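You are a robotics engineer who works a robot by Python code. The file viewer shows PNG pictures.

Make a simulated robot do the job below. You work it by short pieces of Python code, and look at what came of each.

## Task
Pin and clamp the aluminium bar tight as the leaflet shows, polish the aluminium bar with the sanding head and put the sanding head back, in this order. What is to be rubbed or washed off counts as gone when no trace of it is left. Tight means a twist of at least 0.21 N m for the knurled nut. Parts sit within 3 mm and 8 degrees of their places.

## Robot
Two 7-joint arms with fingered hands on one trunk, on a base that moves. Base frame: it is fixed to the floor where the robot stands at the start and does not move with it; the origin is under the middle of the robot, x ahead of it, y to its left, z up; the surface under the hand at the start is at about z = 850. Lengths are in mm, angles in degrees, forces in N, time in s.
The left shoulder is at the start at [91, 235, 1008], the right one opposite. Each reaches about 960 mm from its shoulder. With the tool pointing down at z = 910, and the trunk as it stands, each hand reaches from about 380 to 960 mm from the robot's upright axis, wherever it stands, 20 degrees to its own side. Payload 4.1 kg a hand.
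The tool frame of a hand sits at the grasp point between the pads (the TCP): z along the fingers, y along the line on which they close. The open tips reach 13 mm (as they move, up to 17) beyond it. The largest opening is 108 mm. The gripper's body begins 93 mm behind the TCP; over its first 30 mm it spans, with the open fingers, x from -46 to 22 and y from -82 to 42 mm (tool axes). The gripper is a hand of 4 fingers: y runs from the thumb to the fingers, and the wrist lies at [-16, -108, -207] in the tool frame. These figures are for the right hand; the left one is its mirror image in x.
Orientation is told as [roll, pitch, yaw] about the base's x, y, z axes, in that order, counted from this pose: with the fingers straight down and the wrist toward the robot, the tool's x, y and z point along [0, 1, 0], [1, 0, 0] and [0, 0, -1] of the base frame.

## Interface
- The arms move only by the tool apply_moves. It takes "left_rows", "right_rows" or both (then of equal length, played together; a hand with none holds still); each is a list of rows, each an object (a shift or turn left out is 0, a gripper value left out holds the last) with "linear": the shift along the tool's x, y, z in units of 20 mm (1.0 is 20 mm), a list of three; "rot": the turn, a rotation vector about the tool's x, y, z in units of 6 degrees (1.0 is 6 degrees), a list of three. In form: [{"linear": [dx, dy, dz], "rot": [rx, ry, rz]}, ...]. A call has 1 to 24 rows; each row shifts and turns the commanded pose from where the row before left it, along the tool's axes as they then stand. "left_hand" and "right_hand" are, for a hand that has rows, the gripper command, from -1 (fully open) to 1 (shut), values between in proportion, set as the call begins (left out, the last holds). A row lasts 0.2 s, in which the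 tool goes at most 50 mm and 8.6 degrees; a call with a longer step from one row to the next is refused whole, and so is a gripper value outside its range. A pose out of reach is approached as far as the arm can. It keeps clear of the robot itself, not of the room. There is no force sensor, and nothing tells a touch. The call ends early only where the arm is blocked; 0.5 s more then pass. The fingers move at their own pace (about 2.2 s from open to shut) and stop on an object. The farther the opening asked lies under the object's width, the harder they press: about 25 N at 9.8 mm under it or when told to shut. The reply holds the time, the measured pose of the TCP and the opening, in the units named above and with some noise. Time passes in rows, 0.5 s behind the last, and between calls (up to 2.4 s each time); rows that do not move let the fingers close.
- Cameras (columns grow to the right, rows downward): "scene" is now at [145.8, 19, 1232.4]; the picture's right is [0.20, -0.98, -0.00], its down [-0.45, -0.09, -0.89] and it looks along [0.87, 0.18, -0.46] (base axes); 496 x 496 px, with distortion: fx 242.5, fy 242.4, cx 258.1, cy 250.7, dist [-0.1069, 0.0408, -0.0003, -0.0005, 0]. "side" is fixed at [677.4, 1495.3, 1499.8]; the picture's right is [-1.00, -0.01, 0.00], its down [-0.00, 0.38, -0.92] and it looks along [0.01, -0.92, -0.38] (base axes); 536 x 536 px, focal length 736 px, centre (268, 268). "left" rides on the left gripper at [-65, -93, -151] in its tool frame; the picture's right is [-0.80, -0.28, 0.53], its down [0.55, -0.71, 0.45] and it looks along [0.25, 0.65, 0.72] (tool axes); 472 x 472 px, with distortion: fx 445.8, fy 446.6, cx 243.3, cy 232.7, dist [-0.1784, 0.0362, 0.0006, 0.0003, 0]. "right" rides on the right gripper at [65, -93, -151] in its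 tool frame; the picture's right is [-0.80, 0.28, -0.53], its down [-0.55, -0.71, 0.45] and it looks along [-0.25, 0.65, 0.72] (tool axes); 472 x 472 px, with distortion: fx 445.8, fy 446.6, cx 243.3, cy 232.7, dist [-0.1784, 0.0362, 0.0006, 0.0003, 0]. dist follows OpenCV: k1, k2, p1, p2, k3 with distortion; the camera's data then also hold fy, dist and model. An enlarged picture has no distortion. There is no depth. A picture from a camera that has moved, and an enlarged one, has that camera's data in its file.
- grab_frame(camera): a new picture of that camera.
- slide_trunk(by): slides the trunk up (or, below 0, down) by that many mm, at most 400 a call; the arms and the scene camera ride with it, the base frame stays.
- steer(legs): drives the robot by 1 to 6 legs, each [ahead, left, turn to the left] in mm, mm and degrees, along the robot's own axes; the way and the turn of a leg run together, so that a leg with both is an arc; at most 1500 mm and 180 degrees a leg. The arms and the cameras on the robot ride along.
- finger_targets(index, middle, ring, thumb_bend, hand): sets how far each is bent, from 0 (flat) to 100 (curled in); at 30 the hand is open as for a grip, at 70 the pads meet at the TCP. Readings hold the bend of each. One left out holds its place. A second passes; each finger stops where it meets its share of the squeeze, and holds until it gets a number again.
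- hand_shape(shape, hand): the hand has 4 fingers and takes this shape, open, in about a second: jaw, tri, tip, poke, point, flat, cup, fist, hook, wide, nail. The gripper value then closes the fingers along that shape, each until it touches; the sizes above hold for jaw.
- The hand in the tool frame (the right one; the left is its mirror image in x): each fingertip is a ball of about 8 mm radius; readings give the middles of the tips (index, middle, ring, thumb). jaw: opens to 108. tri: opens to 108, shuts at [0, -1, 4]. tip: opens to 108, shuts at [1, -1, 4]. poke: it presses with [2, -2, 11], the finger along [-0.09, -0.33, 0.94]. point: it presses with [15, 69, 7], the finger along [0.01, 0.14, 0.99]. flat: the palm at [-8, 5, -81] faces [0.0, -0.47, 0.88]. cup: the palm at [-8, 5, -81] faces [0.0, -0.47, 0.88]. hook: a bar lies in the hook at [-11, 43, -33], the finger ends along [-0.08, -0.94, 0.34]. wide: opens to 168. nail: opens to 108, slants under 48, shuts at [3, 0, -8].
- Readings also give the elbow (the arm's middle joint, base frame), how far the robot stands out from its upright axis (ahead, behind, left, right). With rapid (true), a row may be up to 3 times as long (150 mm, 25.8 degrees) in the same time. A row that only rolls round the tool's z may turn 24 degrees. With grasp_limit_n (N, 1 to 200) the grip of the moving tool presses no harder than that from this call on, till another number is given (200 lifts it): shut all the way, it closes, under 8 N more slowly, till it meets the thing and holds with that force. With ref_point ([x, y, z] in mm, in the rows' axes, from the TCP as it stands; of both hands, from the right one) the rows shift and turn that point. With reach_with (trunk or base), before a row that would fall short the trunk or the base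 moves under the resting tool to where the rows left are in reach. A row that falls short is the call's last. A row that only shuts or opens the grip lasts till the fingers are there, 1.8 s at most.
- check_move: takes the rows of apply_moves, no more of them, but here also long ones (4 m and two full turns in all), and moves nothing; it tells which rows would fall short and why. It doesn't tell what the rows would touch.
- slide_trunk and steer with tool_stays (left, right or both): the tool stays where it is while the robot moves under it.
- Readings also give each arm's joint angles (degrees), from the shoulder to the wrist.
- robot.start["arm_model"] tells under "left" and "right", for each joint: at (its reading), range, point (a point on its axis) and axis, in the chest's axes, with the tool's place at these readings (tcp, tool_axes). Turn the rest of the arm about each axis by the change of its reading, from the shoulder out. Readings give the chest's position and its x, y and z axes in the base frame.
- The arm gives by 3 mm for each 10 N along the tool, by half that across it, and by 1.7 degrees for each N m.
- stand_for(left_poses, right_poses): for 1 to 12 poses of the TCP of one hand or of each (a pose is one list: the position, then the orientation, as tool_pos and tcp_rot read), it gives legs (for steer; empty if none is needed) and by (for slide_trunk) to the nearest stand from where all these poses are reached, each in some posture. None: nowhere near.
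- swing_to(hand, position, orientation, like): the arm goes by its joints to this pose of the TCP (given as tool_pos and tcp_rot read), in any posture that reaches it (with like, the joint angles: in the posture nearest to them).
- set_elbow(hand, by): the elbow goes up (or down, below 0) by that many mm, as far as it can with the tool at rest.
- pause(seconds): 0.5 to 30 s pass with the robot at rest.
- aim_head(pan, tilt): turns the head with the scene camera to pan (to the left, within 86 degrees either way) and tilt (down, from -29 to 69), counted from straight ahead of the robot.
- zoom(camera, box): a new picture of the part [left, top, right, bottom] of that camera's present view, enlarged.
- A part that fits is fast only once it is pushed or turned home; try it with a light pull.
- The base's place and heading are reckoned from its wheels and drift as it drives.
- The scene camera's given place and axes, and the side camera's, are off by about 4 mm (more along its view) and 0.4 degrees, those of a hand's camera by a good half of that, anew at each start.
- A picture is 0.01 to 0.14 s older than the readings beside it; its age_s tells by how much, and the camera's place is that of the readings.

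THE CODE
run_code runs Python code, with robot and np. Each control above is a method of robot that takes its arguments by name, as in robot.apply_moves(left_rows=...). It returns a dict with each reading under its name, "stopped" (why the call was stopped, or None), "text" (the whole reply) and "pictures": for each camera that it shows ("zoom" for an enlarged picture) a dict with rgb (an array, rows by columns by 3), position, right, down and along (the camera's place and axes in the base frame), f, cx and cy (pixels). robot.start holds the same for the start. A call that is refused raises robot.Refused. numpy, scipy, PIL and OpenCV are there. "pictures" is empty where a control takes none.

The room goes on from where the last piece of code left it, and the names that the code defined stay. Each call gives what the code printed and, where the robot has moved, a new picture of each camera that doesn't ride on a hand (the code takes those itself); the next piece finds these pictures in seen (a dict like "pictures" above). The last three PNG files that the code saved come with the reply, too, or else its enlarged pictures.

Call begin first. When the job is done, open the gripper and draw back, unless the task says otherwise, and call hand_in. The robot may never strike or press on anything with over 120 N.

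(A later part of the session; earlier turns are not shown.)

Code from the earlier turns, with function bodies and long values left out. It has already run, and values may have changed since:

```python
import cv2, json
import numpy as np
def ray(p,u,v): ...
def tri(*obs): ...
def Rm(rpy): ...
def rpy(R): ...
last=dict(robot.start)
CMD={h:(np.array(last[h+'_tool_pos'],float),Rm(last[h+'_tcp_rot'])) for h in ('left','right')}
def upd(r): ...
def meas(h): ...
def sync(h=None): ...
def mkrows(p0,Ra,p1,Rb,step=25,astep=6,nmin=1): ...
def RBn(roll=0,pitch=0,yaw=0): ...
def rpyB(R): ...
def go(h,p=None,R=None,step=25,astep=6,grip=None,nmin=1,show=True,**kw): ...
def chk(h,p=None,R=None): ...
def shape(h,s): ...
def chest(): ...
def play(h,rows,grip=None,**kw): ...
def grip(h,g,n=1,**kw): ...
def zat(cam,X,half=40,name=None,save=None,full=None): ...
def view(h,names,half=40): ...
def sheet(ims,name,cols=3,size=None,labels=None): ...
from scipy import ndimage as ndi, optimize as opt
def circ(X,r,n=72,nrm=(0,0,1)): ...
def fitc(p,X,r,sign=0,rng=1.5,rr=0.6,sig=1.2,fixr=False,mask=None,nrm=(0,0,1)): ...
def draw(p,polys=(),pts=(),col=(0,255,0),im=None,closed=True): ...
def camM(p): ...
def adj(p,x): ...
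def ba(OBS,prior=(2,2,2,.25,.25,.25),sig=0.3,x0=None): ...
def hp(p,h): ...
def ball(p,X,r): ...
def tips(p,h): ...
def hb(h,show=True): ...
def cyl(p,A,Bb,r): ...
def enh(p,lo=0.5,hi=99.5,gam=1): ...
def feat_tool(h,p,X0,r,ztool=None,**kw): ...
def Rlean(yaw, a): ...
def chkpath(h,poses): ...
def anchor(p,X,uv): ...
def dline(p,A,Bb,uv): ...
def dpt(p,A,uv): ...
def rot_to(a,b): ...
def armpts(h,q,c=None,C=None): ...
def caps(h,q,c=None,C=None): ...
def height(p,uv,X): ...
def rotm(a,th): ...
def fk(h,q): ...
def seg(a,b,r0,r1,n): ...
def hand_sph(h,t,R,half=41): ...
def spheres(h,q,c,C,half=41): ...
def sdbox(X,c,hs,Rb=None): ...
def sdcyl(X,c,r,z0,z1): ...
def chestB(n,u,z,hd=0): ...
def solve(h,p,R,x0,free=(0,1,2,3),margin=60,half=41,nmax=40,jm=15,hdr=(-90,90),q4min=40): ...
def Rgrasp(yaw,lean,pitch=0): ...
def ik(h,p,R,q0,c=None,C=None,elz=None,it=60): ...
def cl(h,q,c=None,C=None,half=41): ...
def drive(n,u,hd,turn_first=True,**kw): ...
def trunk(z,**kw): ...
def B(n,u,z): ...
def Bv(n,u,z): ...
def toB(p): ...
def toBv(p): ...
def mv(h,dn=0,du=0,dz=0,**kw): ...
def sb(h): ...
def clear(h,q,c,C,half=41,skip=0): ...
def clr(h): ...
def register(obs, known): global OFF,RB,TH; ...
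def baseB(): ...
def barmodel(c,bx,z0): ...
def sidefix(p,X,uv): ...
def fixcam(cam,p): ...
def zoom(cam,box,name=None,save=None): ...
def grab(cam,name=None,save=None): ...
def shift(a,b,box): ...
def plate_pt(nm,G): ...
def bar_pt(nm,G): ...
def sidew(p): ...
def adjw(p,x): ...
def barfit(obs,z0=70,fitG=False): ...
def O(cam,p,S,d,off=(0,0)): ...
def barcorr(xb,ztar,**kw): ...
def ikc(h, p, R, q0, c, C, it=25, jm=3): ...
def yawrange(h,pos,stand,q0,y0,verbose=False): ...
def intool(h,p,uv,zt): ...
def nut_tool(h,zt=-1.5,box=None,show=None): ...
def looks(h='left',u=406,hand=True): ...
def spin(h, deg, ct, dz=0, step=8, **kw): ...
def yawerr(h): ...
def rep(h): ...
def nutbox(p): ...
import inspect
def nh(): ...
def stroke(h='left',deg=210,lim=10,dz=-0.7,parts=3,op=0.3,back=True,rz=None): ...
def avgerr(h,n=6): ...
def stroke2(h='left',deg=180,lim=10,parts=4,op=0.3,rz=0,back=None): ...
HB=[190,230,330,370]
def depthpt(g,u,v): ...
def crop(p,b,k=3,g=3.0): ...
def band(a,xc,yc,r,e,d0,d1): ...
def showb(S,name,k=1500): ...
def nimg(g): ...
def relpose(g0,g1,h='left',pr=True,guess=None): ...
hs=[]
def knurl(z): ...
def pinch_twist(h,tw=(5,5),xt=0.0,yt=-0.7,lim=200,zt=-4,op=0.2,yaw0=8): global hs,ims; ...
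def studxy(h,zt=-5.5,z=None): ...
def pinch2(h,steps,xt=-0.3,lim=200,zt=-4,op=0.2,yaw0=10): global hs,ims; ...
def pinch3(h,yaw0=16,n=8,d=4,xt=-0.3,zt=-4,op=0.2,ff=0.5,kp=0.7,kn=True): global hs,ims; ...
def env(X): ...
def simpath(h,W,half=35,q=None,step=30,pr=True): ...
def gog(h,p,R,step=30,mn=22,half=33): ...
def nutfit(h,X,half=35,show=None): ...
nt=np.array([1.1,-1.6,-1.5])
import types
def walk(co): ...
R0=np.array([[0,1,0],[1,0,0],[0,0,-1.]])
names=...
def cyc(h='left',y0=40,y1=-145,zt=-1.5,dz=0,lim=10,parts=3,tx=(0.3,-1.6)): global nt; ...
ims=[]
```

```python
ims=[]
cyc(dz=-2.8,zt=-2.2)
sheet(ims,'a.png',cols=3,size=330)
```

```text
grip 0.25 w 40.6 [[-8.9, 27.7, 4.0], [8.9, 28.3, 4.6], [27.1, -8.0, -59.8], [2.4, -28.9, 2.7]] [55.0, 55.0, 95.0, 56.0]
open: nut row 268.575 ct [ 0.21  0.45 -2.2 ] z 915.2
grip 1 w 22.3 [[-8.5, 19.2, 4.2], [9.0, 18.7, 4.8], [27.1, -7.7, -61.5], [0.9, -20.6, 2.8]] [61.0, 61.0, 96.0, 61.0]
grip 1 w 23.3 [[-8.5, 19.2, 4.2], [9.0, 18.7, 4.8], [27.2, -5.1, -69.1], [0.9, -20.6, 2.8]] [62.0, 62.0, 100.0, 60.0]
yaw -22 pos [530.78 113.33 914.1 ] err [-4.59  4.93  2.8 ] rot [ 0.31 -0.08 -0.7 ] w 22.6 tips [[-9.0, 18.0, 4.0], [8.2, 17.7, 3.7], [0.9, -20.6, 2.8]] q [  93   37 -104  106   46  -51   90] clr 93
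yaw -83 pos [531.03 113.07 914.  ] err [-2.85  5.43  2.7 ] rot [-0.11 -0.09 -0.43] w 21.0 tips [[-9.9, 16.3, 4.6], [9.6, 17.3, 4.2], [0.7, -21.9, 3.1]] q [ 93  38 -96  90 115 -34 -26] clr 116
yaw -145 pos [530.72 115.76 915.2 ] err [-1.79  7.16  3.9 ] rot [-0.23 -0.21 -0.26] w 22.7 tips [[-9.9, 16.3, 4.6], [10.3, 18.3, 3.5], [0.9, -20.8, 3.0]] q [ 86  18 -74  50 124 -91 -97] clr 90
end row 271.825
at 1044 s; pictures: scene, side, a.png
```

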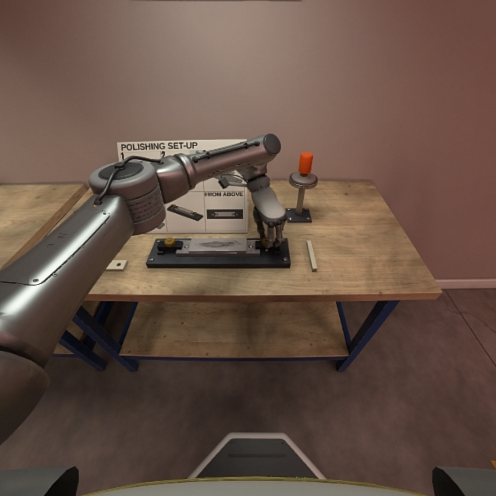

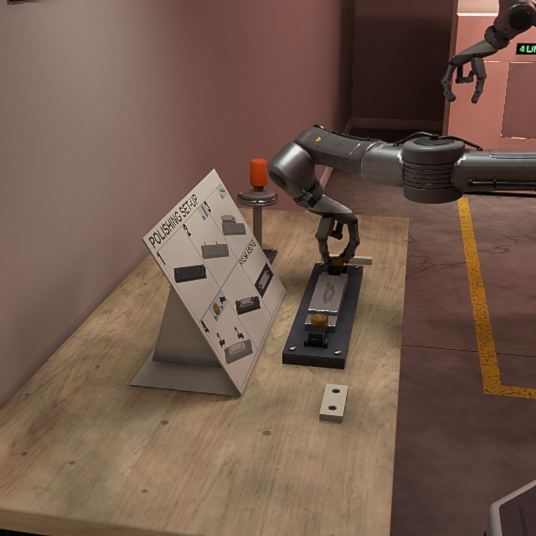

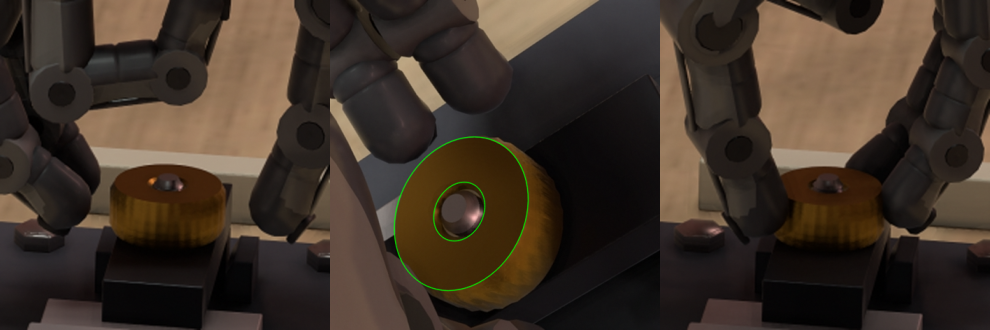

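```python
def knurl(z):
    b=nutbox(z); top=b[2] if 268<b[2]<282 else 275.5
    ph,s=band(z['rgb'],272.5,top+31,92,31,12,40); w=np.exp(-(ph/16)**2)*(np.abs(ph)<30)
    return round(float(-np.degrees(np.angle(np.sum(s*w*np.exp(-1j*np.radians(ph)*30))))/30),2)
ims=[]; prev=None
for i in range(3):
    ok=cyc(y0=32,y1=-28,zt=-1.0,dz=-0.2 if i==0 else -0.1,parts=2); b=nutbox(ims[-1]); print('row',b,knurl(ims[-1]))
    if not ok: break
sheet(ims,'a.png',cols=3,size=330)
```

```text
grip 0.25 w 39.8 [[-10.1, 27.7, 5.1], [8.3, 27.8, 5.1], [27.0, -7.5, -59.6], [2.1, -29.4, 2.1]] [55.0, 55.0, 95.0, 55.0]
open: nut row 271.85 ct [ 0.4  -0.75 -1.  ] z 913.3
grip 1 w 22.6 [[-10.1, 17.5, 5.7], [10.9, 18.2, 4.8], [27.0, -8.0, -65.1], [1.4, -22.1, 2.9]] [62.0, 63.0, 99.0, 60.0]
grip 1 w 21.4 [[-9.5, 16.4, 5.4], [10.9, 18.2, 4.8], [28.0, -4.5, -71.0], [1.4, -22.1, 2.9]] [62.0, 63.0, 100.0, 60.0]
yaw 2 pos [531.98 114.48 915.  ] err [-4.3   5.37  3.9 ] rot [ 0.2  -0.03 -0.66] w 21.4 tips [[-9.5, 16.4, 5.4], [9.6, 17.4, 3.7], [1.4, -22.1, 2.9]] q [  92   33 -100  106   50  -70  108] clr 94
yaw -28 pos [532.12 114.81 914.5 ] err [-3.82  6.48  3.4 ] rot [ 0.39 -0.32 -0.76] w 21.5 tips [[-9.5, 16.4, 5.4], [11.2, 17.9, 3.5], [1.4, -22.1, 2.9]] q [  92   39 -103  106   47  -47   82] clr 94
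end row 284.9
row [179.   348.   284.9  385.38] -1.41
grip 0.25 w 40.7 [[-8.6, 27.7, 3.8], [10.5, 28.4, 4.0], [27.4, -7.9, -60.4], [2.6, -29.9, 2.8]] [55.0, 54.0, 95.0, 55.0]
open: nut row 273.125 ct [ 0.16 -1.65 -1.  ] z 914.3
grip 1 w 20.3 [[-11.0, 16.9, 5.5], [9.3, 17.4, 5.1], [27.1, -7.4, -66.4], [0.8, -20.7, 3.0]] [62.0, 62.0, 99.0, 61.0]
grip 1 w 21.5 [[-11.0, 16.9, 5.5], [9.8, 17.9, 3.8], [28.1, -2.8, -70.8], [0.8, -20.7, 3.0]] [62.0, 62.0, 100.0, 60.0]
yaw 2 pos [530.35 113.96 914.7 ] err [-5.93  4.85  3.7 ] rot [ 0.51  0.02 -0.66] w 21.7 tips [[-10.0, 18.8, 3.8], [9.8, 17.9, 3.8], [0.8, -20.7, 3.0]] q [  92   33 -100  106   49  -70  108] clr 94
yaw -28 pos [530.47 113.88 914.9 ] err [-5.48  5.55  3.9 ] rot [ 0.23 -0.19 -0.96] w 21.7 tips [[-10.0, 18.8, 3.8], [9.2, 17.4, 3.6], [0.8, -20.7, 3.0]] q [  92   39 -102  106   47  -47   81] clr 93
end row 287.15
row [179.   348.   287.15 384.98] 0.65
grip 0.25 w 40.7 [[-9.3, 27.6, 4.0], [9.0, 28.0, 3.6], [26.9, -6.8, -61.0], [2.3, -28.7, 2.6]] [55.0, 55.0, 95.0, 55.0]
open: nut row 274.2 ct [ 0.08 -1.57 -1.  ] z 914.1
grip 1 w 23.6 [[-8.9, 19.9, 4.1], [9.3, 19.1, 5.1], [27.2, -9.0, -61.4], [1.2, -20.6, 4.2]] [61.0, 62.0, 96.0, 61.0]
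grip 1 w 21.8 [[-9.7, 19.9, 4.6], [9.7, 17.7, 4.9], [26.5, -6.2, -69.7], [1.0, -19.8, 3.2]] [61.0, 62.0, 100.0, 61.0]
yaw 2 pos [532.03 115.3  914.8 ] err [-4.26  6.2   3.9 ] rot [ 0.39 -0.06 -0.76] w 21.1 tips [[-8.4, 18.2, 4.8], [9.7, 17.7, 4.9], [1.0, -21.3, 2.7]] q [ 92  33 -99 106  49 -71 108] clr 96
yaw -28 pos [530.67 114.94 915.  ] err [-5.27  6.6   4.1 ] rot [ 0.23 -0.19 -0.76] w 21.1 tips [[-10.5, 17.6, 3.7], [9.7, 17.7, 4.9], [1.0, -21.3, 2.7]] q [  92   39 -103  106   47  -47   82] clr 94
end row 289.575
row [180.   347.   289.57 385.57] 4.41
at 1075 s; pictures: scene, side, a.png
```

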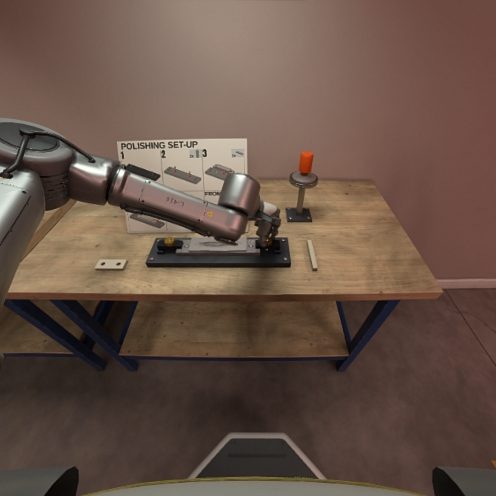

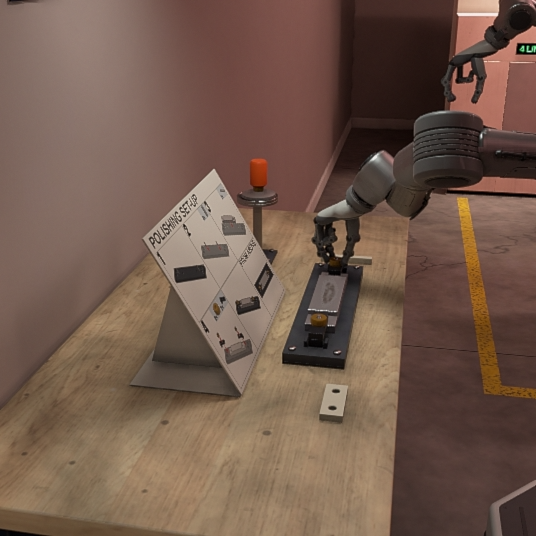

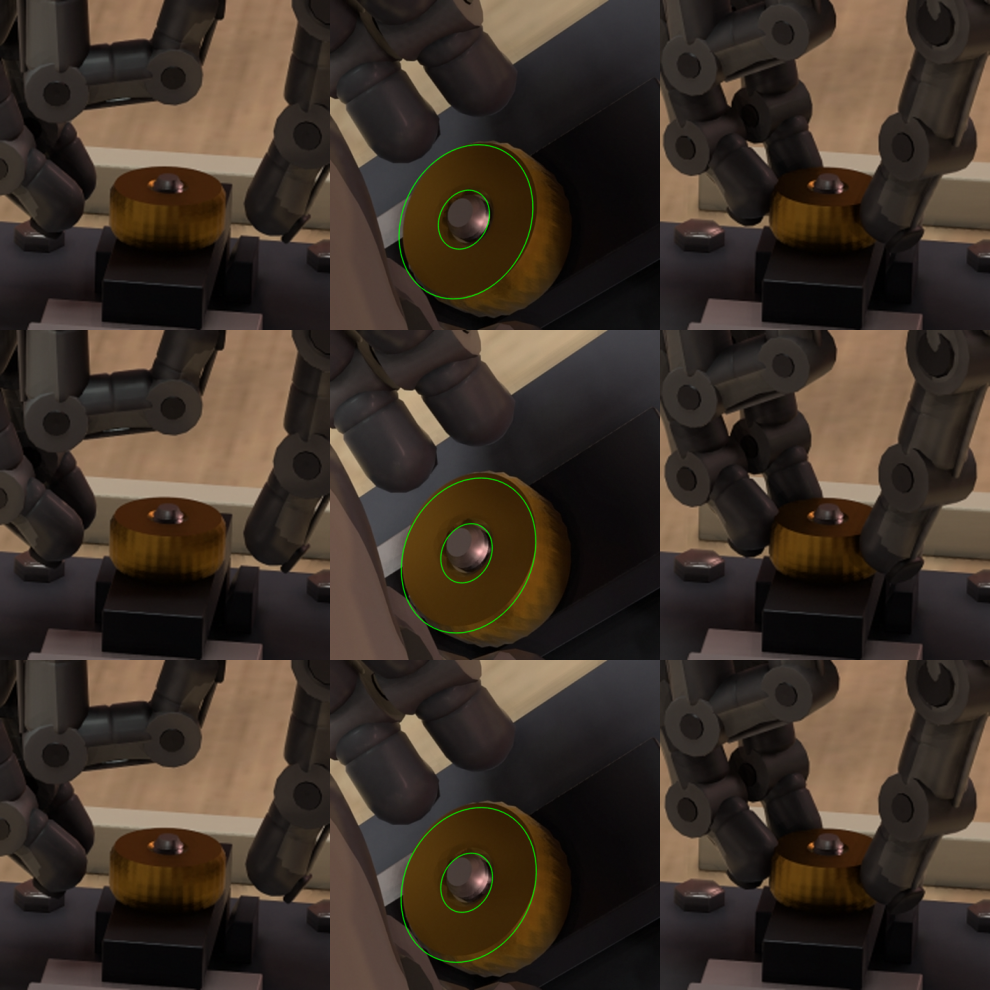

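```python
ims=[]
grip('left',0.25); spin('left',-28,nt); print(nh(),knurl(ims[-1]))
mv('left',dz=25,step=10); sync('left'); shape('left','tip'); grip('left',0.2)
go('left',CMD['left'][0],RBn(0,0,0)); sh=[]; zt=meas('left')[0][2]-915; ct=nut_tool('left',zt=zt,show=sh,box=[220,260,360,400]); print(zt,ct)
nh(); sheet(ims+sh,'a.png',cols=3,size=400)
```

```text
grip 0.25 w 39.4 [[-9.2, 27.8, 5.0], [8.7, 27.4, 4.1], [27.5, -6.7, -59.1], [2.4, -28.6, 2.9]] [55.0, 55.0, 95.0, 56.0]
[179.   365.   275.25 385.88] 4.33
left B [529.77 114.36 940.3 ] [ 0.   -0.1  -0.86] err [-6.51  5.31  4.4 ] w 39.4 q [ 93.  34. -99. 107.  50. -69. 106.] el [ 337.  451. 1253.] t 1078.8
[[0.2, 61.3, 2.6], [9.6, -4.7, -47.3], [27.3, -7.4, -59.8], [6.5, -60.6, 1.5]] 99.8 [31.0, 91.0, 95.0, 31.0]
grip 0.2 w 43.1 [[-1.1, 29.1, 4.7], [10.4, -3.4, -51.3], [27.3, -7.4, -59.8], [2.5, -28.7, 3.6]] [54.0, 93.0, 95.0, 55.0]
left B [530.06 114.41 940.2 ] [-0.1   0.    0.04] err [ 0.29  0.06 -0.1 ] w 43.1 q [ 93.  34. -99. 107.  50. -70. 106.] el [ 338.  448. 1251.] t 1082.5
25.200000000000045 [ 0.52  0.14 25.2 ]
at 1083 s; pictures: scene, side, a.png
```

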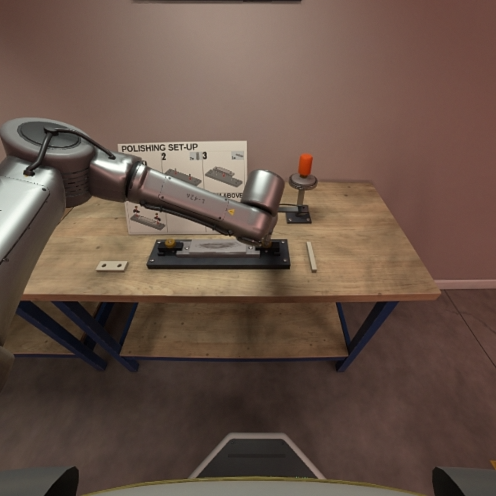

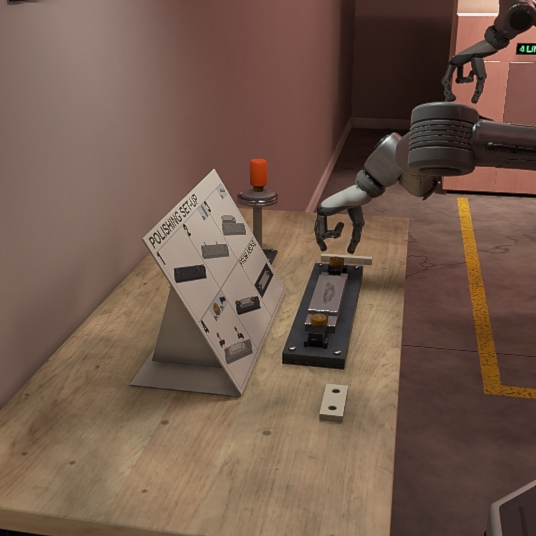

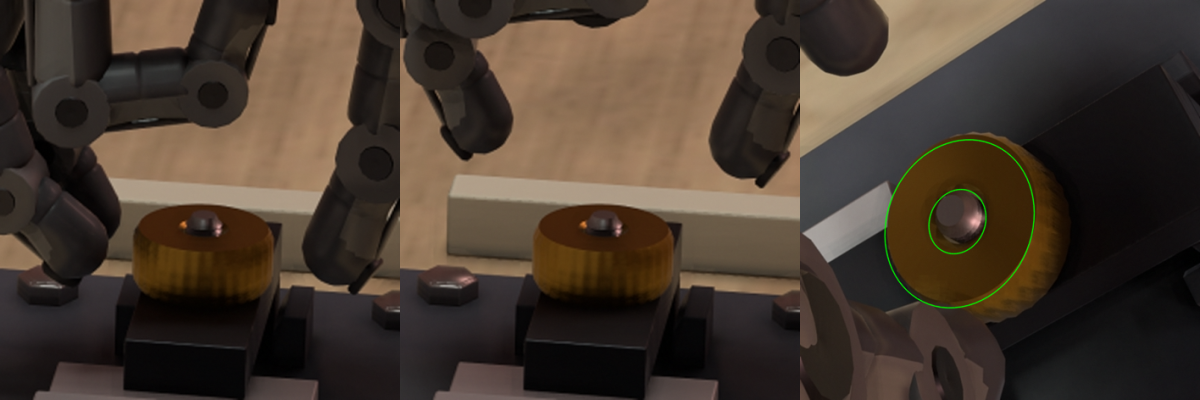

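```python
def knurl(z):
    ph,s=band(z['rgb'],272.5,306.5,92,31,12,40); w=np.exp(-(ph/16)**2)*(np.abs(ph)<30)
    return round(float(-np.degrees(np.angle(np.sum(s*w*np.exp(-1j*np.radians(ph)*30))))/30),2)
def studxy(h,zt=-5.5,z=None):
    z=z or zoom(h,HB); a=np.asarray(z['rgb']).astype(float); a=cv2.GaussianBlur(a,(0,0),1.5)
    m=((a[...,0]-a[...,2])/(a.sum(2)+15)>0.30); m=ndi.binary_opening(m,iterations=2)
    lab,n=ndi.label(m)
    if n==0: return None
    k=np.argmax(ndi.sum(m,lab,range(1,n+1)))+1; mm=ndi.binary_closing(lab==k,iterations=3)
    hole=ndi.binary_opening(ndi.binary_fill_holes(mm)&~mm,iterations=8); lab,n=ndi.label(hole)
    if n==0: return None
    k=np.argmax(ndi.sum(hole,lab,range(1,n+1)))+1; v,u=ndi.center_of_mass(lab==k)
    t,R=hp(z,h); o,w=ray(z,u,v); o=R.T@(o-t); w=R.T@w; return o+w*(zt-o[2])/w[2]
p,R=CMD['left']; go('left',p+R@np.array([0.5,1.3,0])+[0,0,-29.5],step=6)
ims=[]; nh(); z=zoom('left',HB); s=studxy('left',z=z); print(s,nut_tool('left',zt=-4),knurl(ims[-1])); t,R=hp(z,'left')
sheet(ims+[draw(z,[circ(t+R@s,4)])],'a.png',cols=2,size=500)
```

```text
left B [530.88 114.37 909.9 ] [0.   0.   0.14] err [-0.18 -0.49 -0.9 ] w 43.1 q [  89.   32. -100.  105.   46.  -69.  107.] el [ 340.  444. 1233.] t 1083.8
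[-0.73 -1.21 -5.5 ] [-0.06 -0.03 -4.  ] 4.31
at 1084 s; pictures: scene, side, a.png
```

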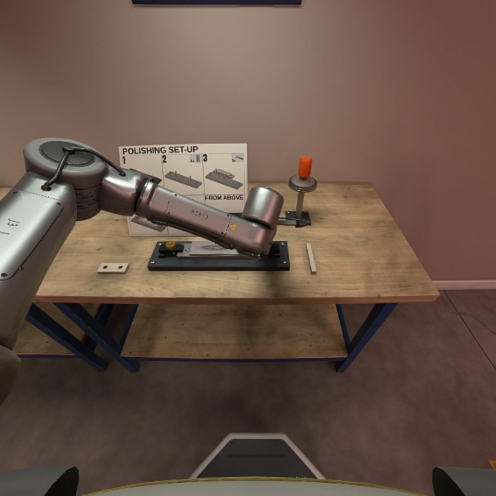

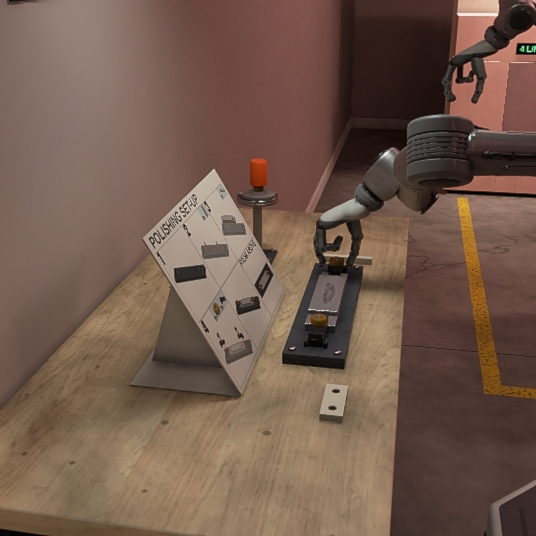

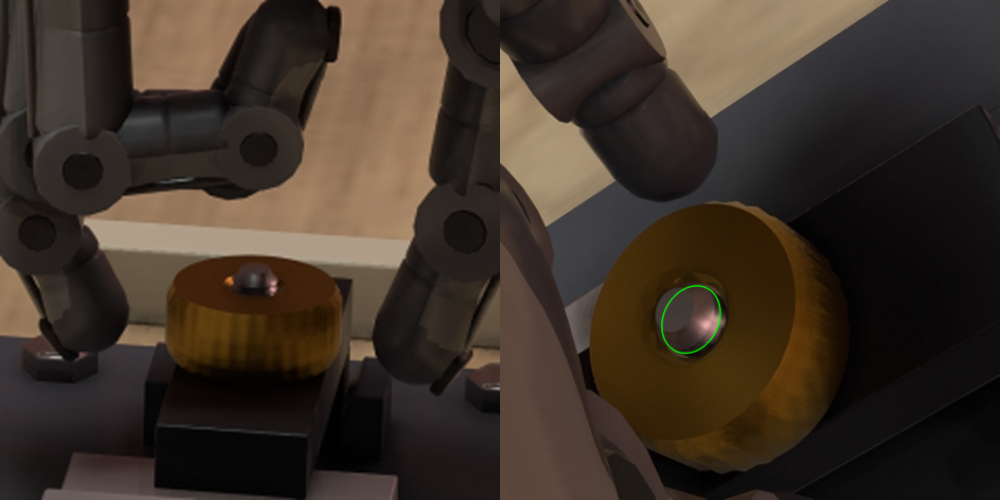

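```python
def pinch4(h='left',yaw0=14,n=6,d=4,xt=-0.5,zt=-4,op=0.2,ff=0.6,kp=0.7,lim=200):
    global ims,hs
    ims=[]; hs=[]; box=HB
    ct=studxy(h,zt-1.5); spin(h,rpyB(CMD[h][1])[2]-yaw0,ct)
    for i in range(2):
        s=studxy(h,zt-1.5); dd=np.array([s[0]-xt,s[1]+0.7,0])
        if np.linalg.norm(dd)<0.6: break
        p,R=CMD[h]; go(h,p+R@dd*(0.9 if i==0 else 0.6),show=False)
    hs.append(zoom(h,box)); ct=studxy(h,zt-1.5,z=hs[-1]); b=nh(); k0=kp_=knurl(ims[-1]); print('ct',ct,'knurl',k0,'row',b[2],'z %.1f'%meas(h)[0][2]); turn=0
    grip(h,1,grasp_limit_n=lim); grip(h,1,n=4); c=studxy(h,zt-1.5); y0=yawerr(h)[2]; tot=0; dk=d
    if c is None: c=ct
    for i in range(n):
        sx=np.clip((ff if (dk<2 and tot<2) else 0)+kp*(c[0]-xt),-0.35,1.2); tot+=sx
        r=spin(h,d,[ct[0],ct[1]+np.degrees(sx/d)],step=2); nh(); hs.append(zoom(h,box)); c=studxy(h,zt-1.5,z=hs[-1])
        k=knurl(ims[-1]); dk=(kp_-k+4)%12-4; turn+=dk; kp_=k
        print('yaw %.0f sx %.1f (sum %.1f) wind %.2f'%(rpyB(CMD[h][1])[2],sx,tot,yawerr(h)[2]-y0),'nut turned %.1f (%.1f)'%(dk,turn),'ct',c,'w',last[h+'_gripper_width'],'z %.1f'%meas(h)[0][2])
        if r.get('bad') or c is None or abs(c[0]-xt)>2.3: print('drift'); break
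    gc=grab(h); grip(h,op); upd(robot.pause(seconds=0.5)); gd=grab(h); print('RELEASE'); x=relpose(gc,gd,h); b=nh(); k=knurl(ims[-1]); turn+=(kp_-k+6)%12-6
    print('row',b[2],'knurl',k,'TOTAL %.1f'%turn,studxy(h,zt-1.5))
    sheet(ims[-8:],'a.png',cols=4,size=280); return turn
pinch4()
```

```text
ct [-0.7  -1.28 -5.5 ] knurl 4.32 row 275.225 z 909.5
grip 1 w 22.2 [[-0.1, 19.6, 3.4], [9.0, -4.0, -56.5], [27.0, -6.6, -64.7], [1.3, -20.0, 3.6]] [61.0, 96.0, 98.0, 61.0]
grip 1 w 20.9 [[-0.1, 19.6, 3.4], [8.8, -3.0, -63.4], [27.2, -4.6, -71.3], [1.3, -20.0, 3.6]] [61.0, 100.0, 100.0, 61.0]
yaw 10 sx -0.1 (sum -0.1) wind 0.30 nut turned 3.0 (3.0) ct [-0.54 -1.16 -5.5 ] w 20.9 z 909.1
yaw 6 sx -0.0 (sum -0.1) wind 0.60 nut turned 3.8 (6.8) ct [-0.53 -1.13 -5.5 ] w 20.9 z 909.1
yaw 2 sx -0.0 (sum -0.1) wind 0.30 nut turned 4.0 (10.8) ct [-0.55 -1.11 -5.5 ] w 20.9 z 909.1
yaw -2 sx -0.0 (sum -0.2) wind 0.30 nut turned 3.8 (14.6) ct [-0.46 -1.18 -5.5 ] w 20.9 z 909.1
yaw -6 sx 0.0 (sum -0.1) wind 0.30 nut turned 4.2 (18.8) ct [-0.45 -1.19 -5.5 ] w 20.9 z 909.1
yaw -10 sx 0.0 (sum -0.1) wind 0.50 nut turned 3.5 (22.2) ct [-0.31 -1.24 -5.5 ] w 20.9 z 909.1
grip 0.2 w 44.7 [[-0.4, 30.1, 4.1], [9.0, -4.8, -51.5], [27.7, -6.8, -60.0], [2.1, -29.9, 2.9]] [53.0, 93.0, 95.0, 53.0]
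RELEASE
turn [-0.03  0.02 -0.11] shift [-0.06  0.04  0.2 ] n 91 res 0.062
row 275.375 knurl -5.92 TOTAL 22.2 [-0.38 -1.29 -5.5 ]
at 1096 s; pictures: scene, side, a.png
```

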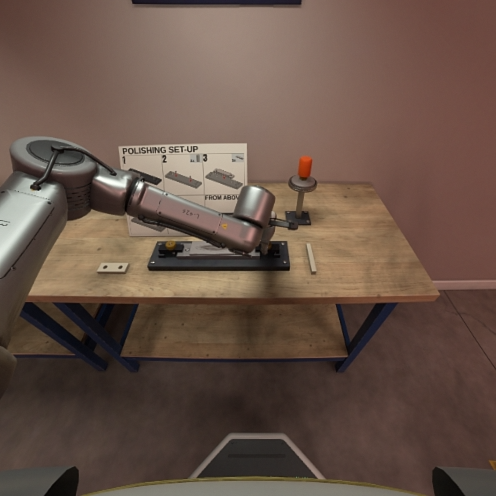

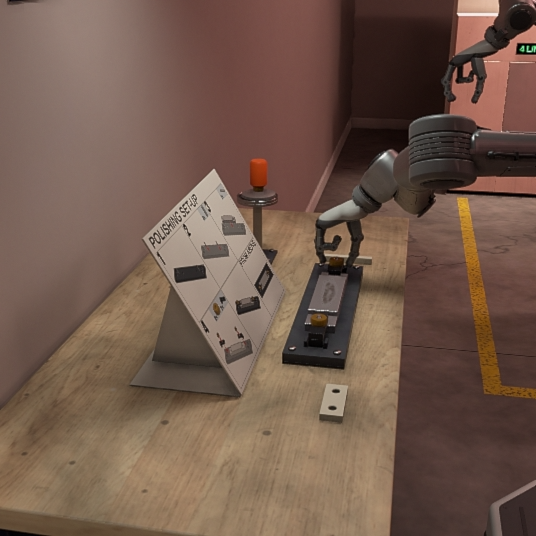

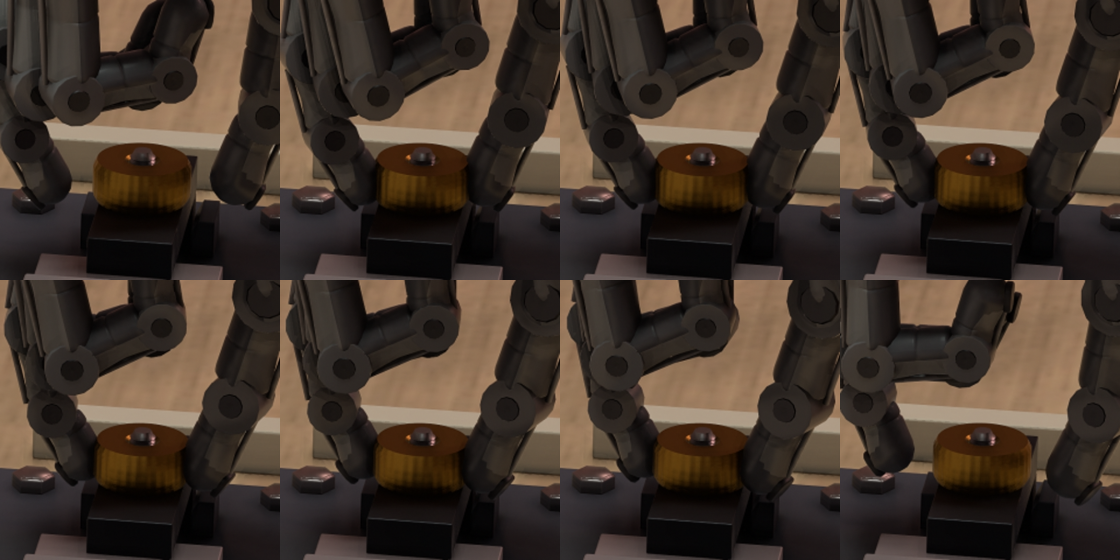

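```python
pinch4()
```

```text
ct [-0.45 -0.82 -5.5 ] knurl -5.95 row 275.325 z 909.4
grip 1 w 22.3 [[-0.1, 19.0, 4.1], [8.5, -4.4, -56.1], [25.9, -7.7, -65.1], [0.9, -21.4, 3.0]] [61.0, 96.0, 98.0, 60.0]
grip 1 w 21.5 [[-0.1, 19.0, 4.1], [10.1, -3.2, -62.8], [26.8, -5.1, -71.3], [0.9, -21.4, 3.0]] [61.0, 100.0, 100.0, 60.0]
yaw 10 sx 0.2 (sum 0.2) wind 0.30 nut turned 0.8 (0.8) ct [-0.37 -1.26 -5.5 ] w 21.7 z 909.3
yaw 6 sx 0.7 (sum 0.9) wind 0.00 nut turned 4.0 (4.9) ct [-0.54 -1.26 -5.5 ] w 21.7 z 909.3
yaw 2 sx -0.0 (sum 0.8) wind 0.10 nut turned 3.8 (8.7) ct [-0.48 -1.36 -5.5 ] w 21.5 z 909.1
yaw -2 sx 0.0 (sum 0.9) wind 0.20 nut turned 3.5 (12.2) ct [-0.55 -1.45 -5.5 ] w 21.5 z 909.2
yaw -6 sx -0.0 (sum 0.8) wind 0.20 nut turned 3.4 (15.6) ct [-0.41 -1.46 -5.5 ] w 21.6 z 909.1
yaw -10 sx 0.1 (sum 0.9) wind 0.30 nut turned 3.6 (19.2) ct [-0.52 -1.41 -5.5 ] w 21.6 z 909.1
grip 0.2 w 44.9 [[-0.4, 30.3, 4.3], [9.7, -4.7, -53.0], [27.5, -8.2, -59.9], [2.1, -30.2, 2.6]] [53.0, 94.0, 95.0, 53.0]
RELEASE
turn [ 0.03  0.05 -0.15] shift [ 0.12  0.81 -0.15] n 90 res 0.112
row 275.55 knurl -0.78 TOTAL 18.8 [-1.33 -1.33 -5.5 ]
at 1108 s; pictures: scene, side, a.png
```

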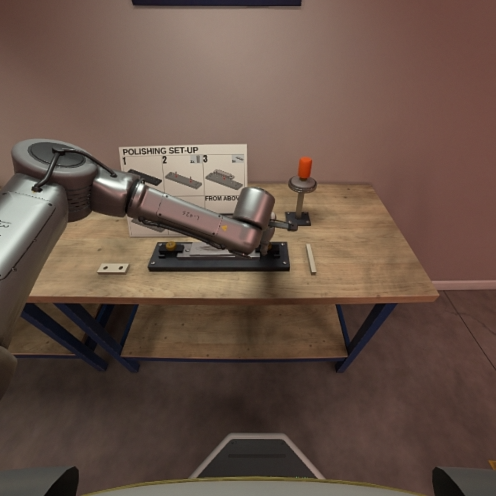

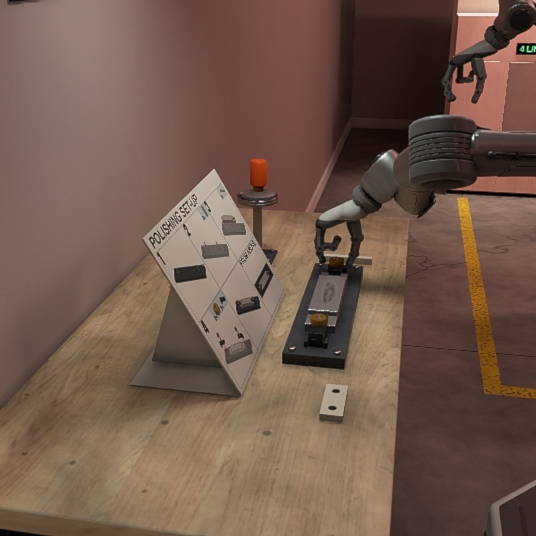

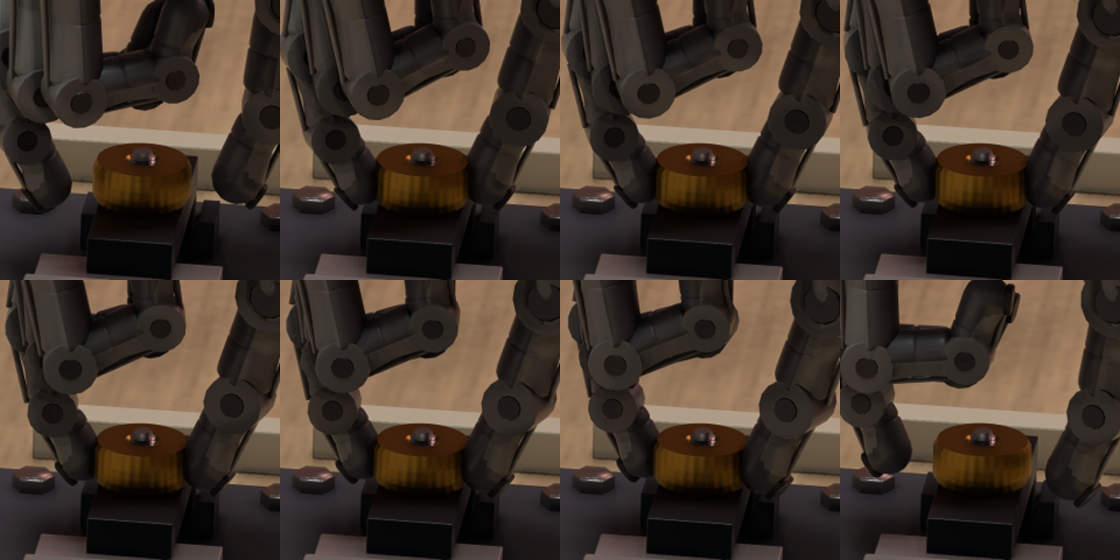

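```python
t=pinch4()
```

```text
ct [-0.14 -1.08 -5.5 ] knurl -0.77 row 275.475 z 910.1
grip 1 w 23.3 [[0.4, 19.6, 3.5], [9.3, -3.4, -56.6], [27.5, -6.3, -65.4], [1.2, -21.5, 2.8]] [61.0, 96.0, 98.0, 60.0]
grip 1 w 22.5 [[0.4, 19.6, 3.5], [8.2, -2.3, -63.3], [26.9, -4.1, -71.4], [1.2, -21.5, 2.8]] [61.0, 100.0, 100.0, 60.0]
yaw 10 sx 0.6 (sum 0.6) wind 0.30 nut turned 0.1 (0.1) ct [-0.08 -1.16 -5.5 ] w 22.4 z 909.5
yaw 6 sx 0.9 (sum 1.5) wind 0.60 nut turned 0.5 (0.6) ct [-0.53 -1.26 -5.5 ] w 22.3 z 909.7
yaw 2 sx 0.6 (sum 2.1) wind 0.60 nut turned 2.3 (3.0) ct [-1.   -1.26 -5.5 ] w 22.3 z 909.7
yaw -2 sx -0.3 (sum 1.7) wind 0.80 nut turned 3.0 (6.0) ct [-1.36 -1.31 -5.5 ] w 22.3 z 909.9
yaw -6 sx -0.3 (sum 1.4) wind 0.70 nut turned 3.3 (9.3) ct [-1.24 -1.27 -5.5 ] w 22.3 z 909.8
yaw -10 sx -0.3 (sum 1.0) wind 0.60 nut turned 3.8 (13.1) ct [-1.09 -1.31 -5.5 ] w 22.3 z 909.9
grip 0.2 w 43.5 [[-0.9, 29.1, 3.7], [8.4, -3.8, -52.1], [26.7, -8.3, -60.5], [2.1, -29.8, 2.5]] [53.0, 93.0, 95.0, 54.0]
RELEASE
turn [-0.02  0.05 -0.31] shift [0.06 0.07 0.13] n 97 res 0.096
row 275.75 knurl -1.49 TOTAL 12.7 [-1.25 -1.4  -5.5 ]
at 1121 s; pictures: scene, side, a.png
```

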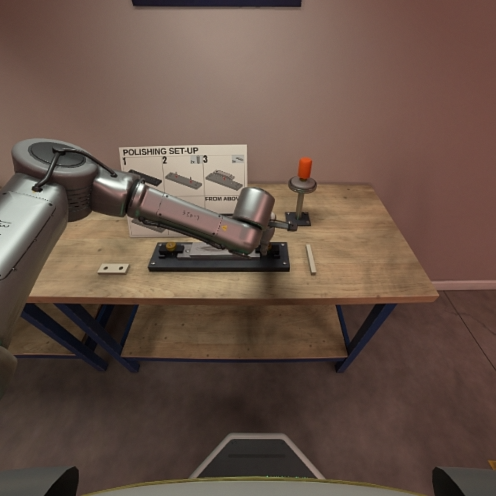

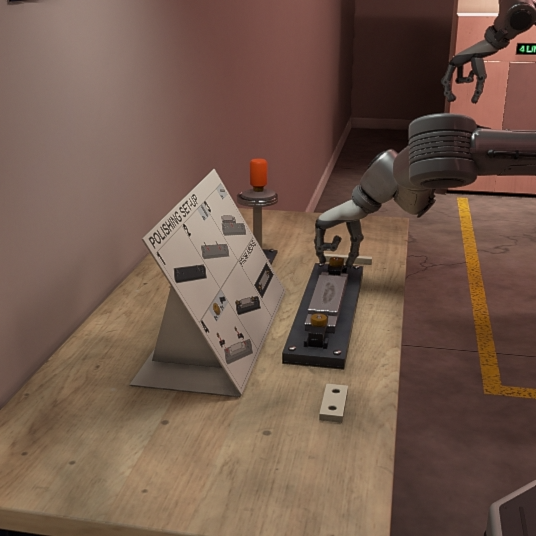

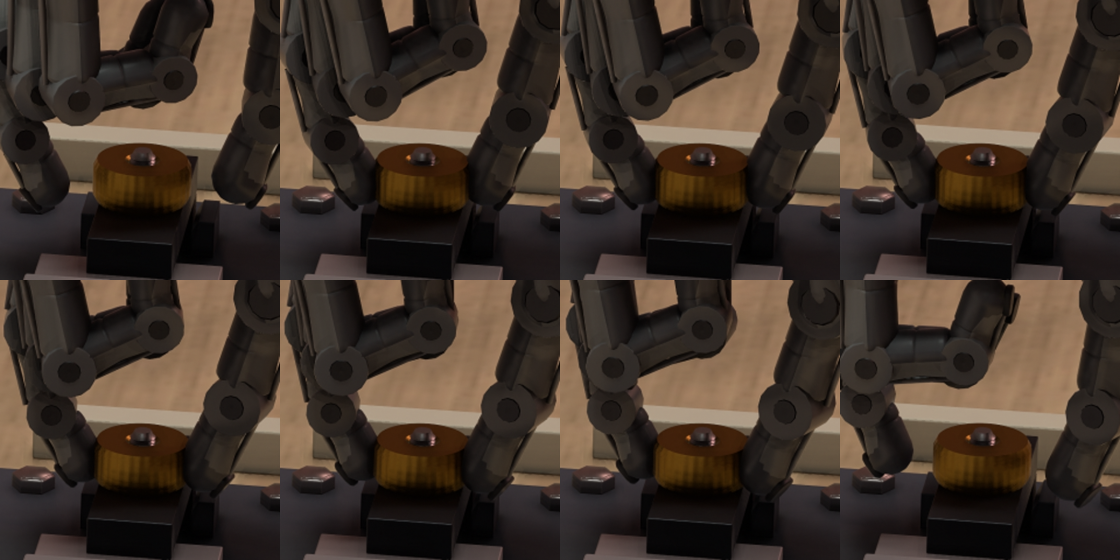

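```python
t=pinch4(yaw0=17,n=8)
```

```text
ct [-0.65 -1.37 -5.5 ] knurl -1.52 row 275.725 z 910.5
grip 1 w 27.2 [[-2.2, 18.6, 4.0], [8.7, -3.9, -53.9], [26.6, -8.0, -61.5], [0.9, -21.1, 3.2]] [61.0, 94.0, 96.0, 60.0]
grip 1 w 23.2 [[0.0, 18.6, 4.0], [9.4, -3.1, -62.5], [26.7, -3.9, -71.5], [0.9, -21.1, 3.2]] [61.0, 100.0, 100.0, 60.0]
yaw 13 sx 0.2 (sum 0.2) wind 0.10 nut turned 0.3 (0.3) ct [-0.89 -1.11 -5.5 ] w 23.9 z 910.1
yaw 9 sx 0.3 (sum 0.5) wind 0.40 nut turned 0.2 (0.5) ct [-0.19 -0.95 -5.5 ] w 23.9 z 909.7
yaw 5 sx 0.8 (sum 1.3) wind 0.80 nut turned 1.3 (1.8) ct [-1.02 -1.35 -5.5 ] w 23.8 z 909.3
yaw 1 sx 0.2 (sum 1.6) wind 0.50 nut turned 2.2 (4.0) ct [-1.64 -1.58 -5.5 ] w 23.9 z 909.5
yaw -3 sx -0.3 (sum 1.2) wind 0.50 nut turned 3.0 (7.0) ct [-1.88 -1.53 -5.5 ] w 23.8 z 909.2
yaw -7 sx -0.3 (sum 0.9) wind 0.50 nut turned 1.3 (8.3) ct [-2.82 -1.59 -5.5 ] w 23.8 z 909.2
drift
grip 0.2 w 44.3 [[-0.7, 29.2, 4.6], [10.8, -3.7, -51.0], [27.1, -8.3, -59.3], [1.7, -29.9, 2.1]] [53.0, 93.0, 95.0, 52.0]
RELEASE
turn [-0.1   0.07 -0.23] shift [-1.31 -1.09 -0.17] n 85 res 0.103
row 275.925 knurl 2.61 TOTAL 7.9 [-1.54 -0.37 -5.5 ]
at 1134 s; pictures: scene, side, a.png
```

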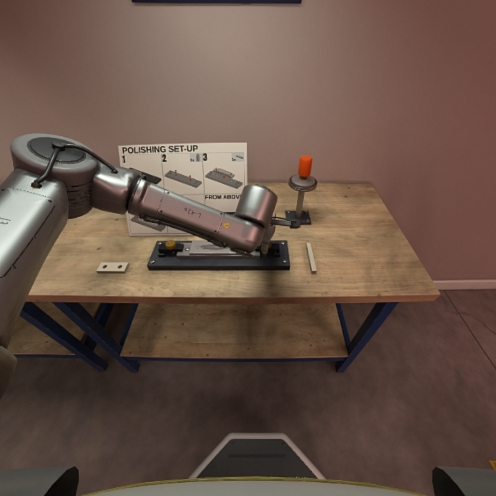

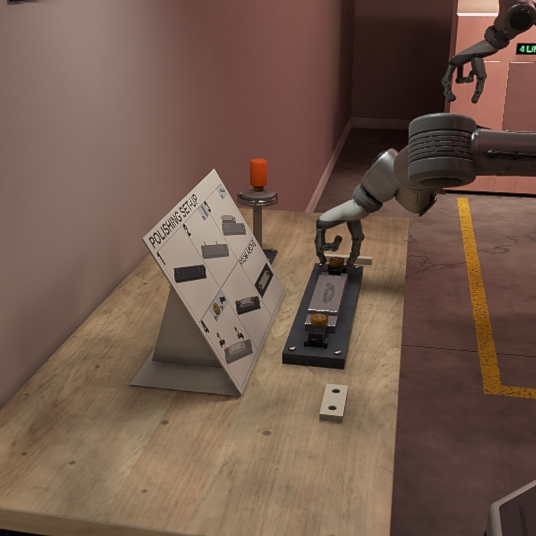

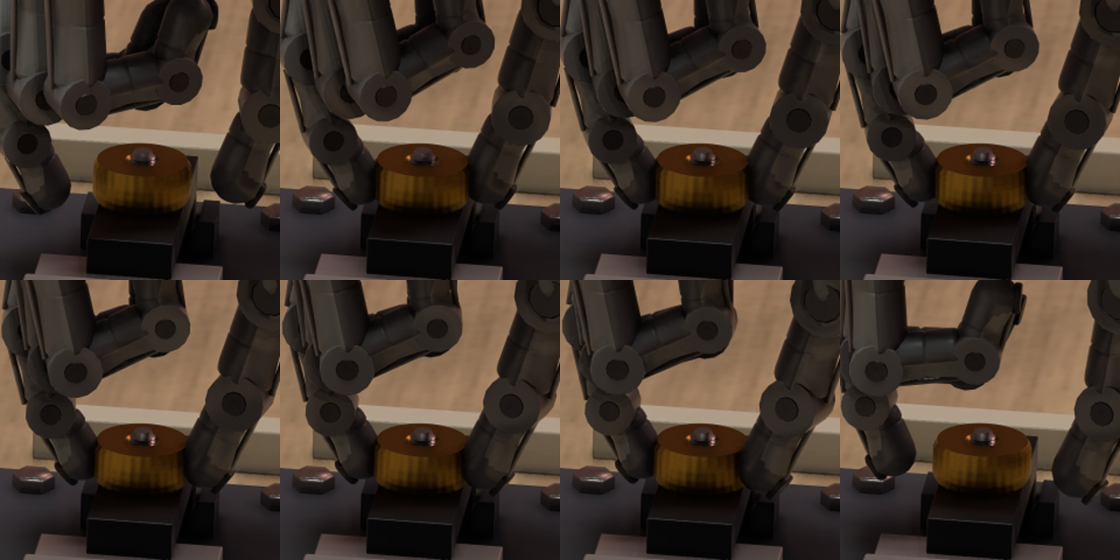

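```python
TURN=[61.6]
mv('left',dz=22,step=10,show=False); shape('left','tri'); grip('left',0.25); spin('left',rpyB(CMD['left'][1])[2],[0,-1.5])
mv('left',dz=-19.5,step=6); ims=[]; nh(); print(studxy('left',-3.2),knurl(ims[-1]))
# fingertip balls drawn in the side view, anchored on the stud top
def tipdraw(z,h='left'):
    s=studxy(h,-3.2); return z
sheet(ims+[zoom('left',HB)],'a.png',cols=2,size=536)
```

```text
[[-8.5, 56.7, 5.4], [10.4, 55.1, 2.8], [27.1, -8.3, -59.3], [5.9, -61.2, 2.3]] 101.7 [32.0, 35.0, 95.0, 25.0]
grip 0.25 w 38.8 [[-8.5, 27.6, 3.6], [8.8, 26.5, 4.0], [27.1, -8.3, -59.3], [2.2, -29.4, 2.1]] [55.0, 56.0, 95.0, 56.0]
left B [531.75 115.66 913.8 ] [0.1  0.   0.24] err [0.53 1.39 0.5 ] w 40.7 q [  89.   32. -100.  105.   46.  -69.  108.] el [ 339.  449. 1237.] t 1139.8
[-1.94 -1.84 -3.2 ] 2.62
at 1140 s; pictures: scene, side, a.png
```

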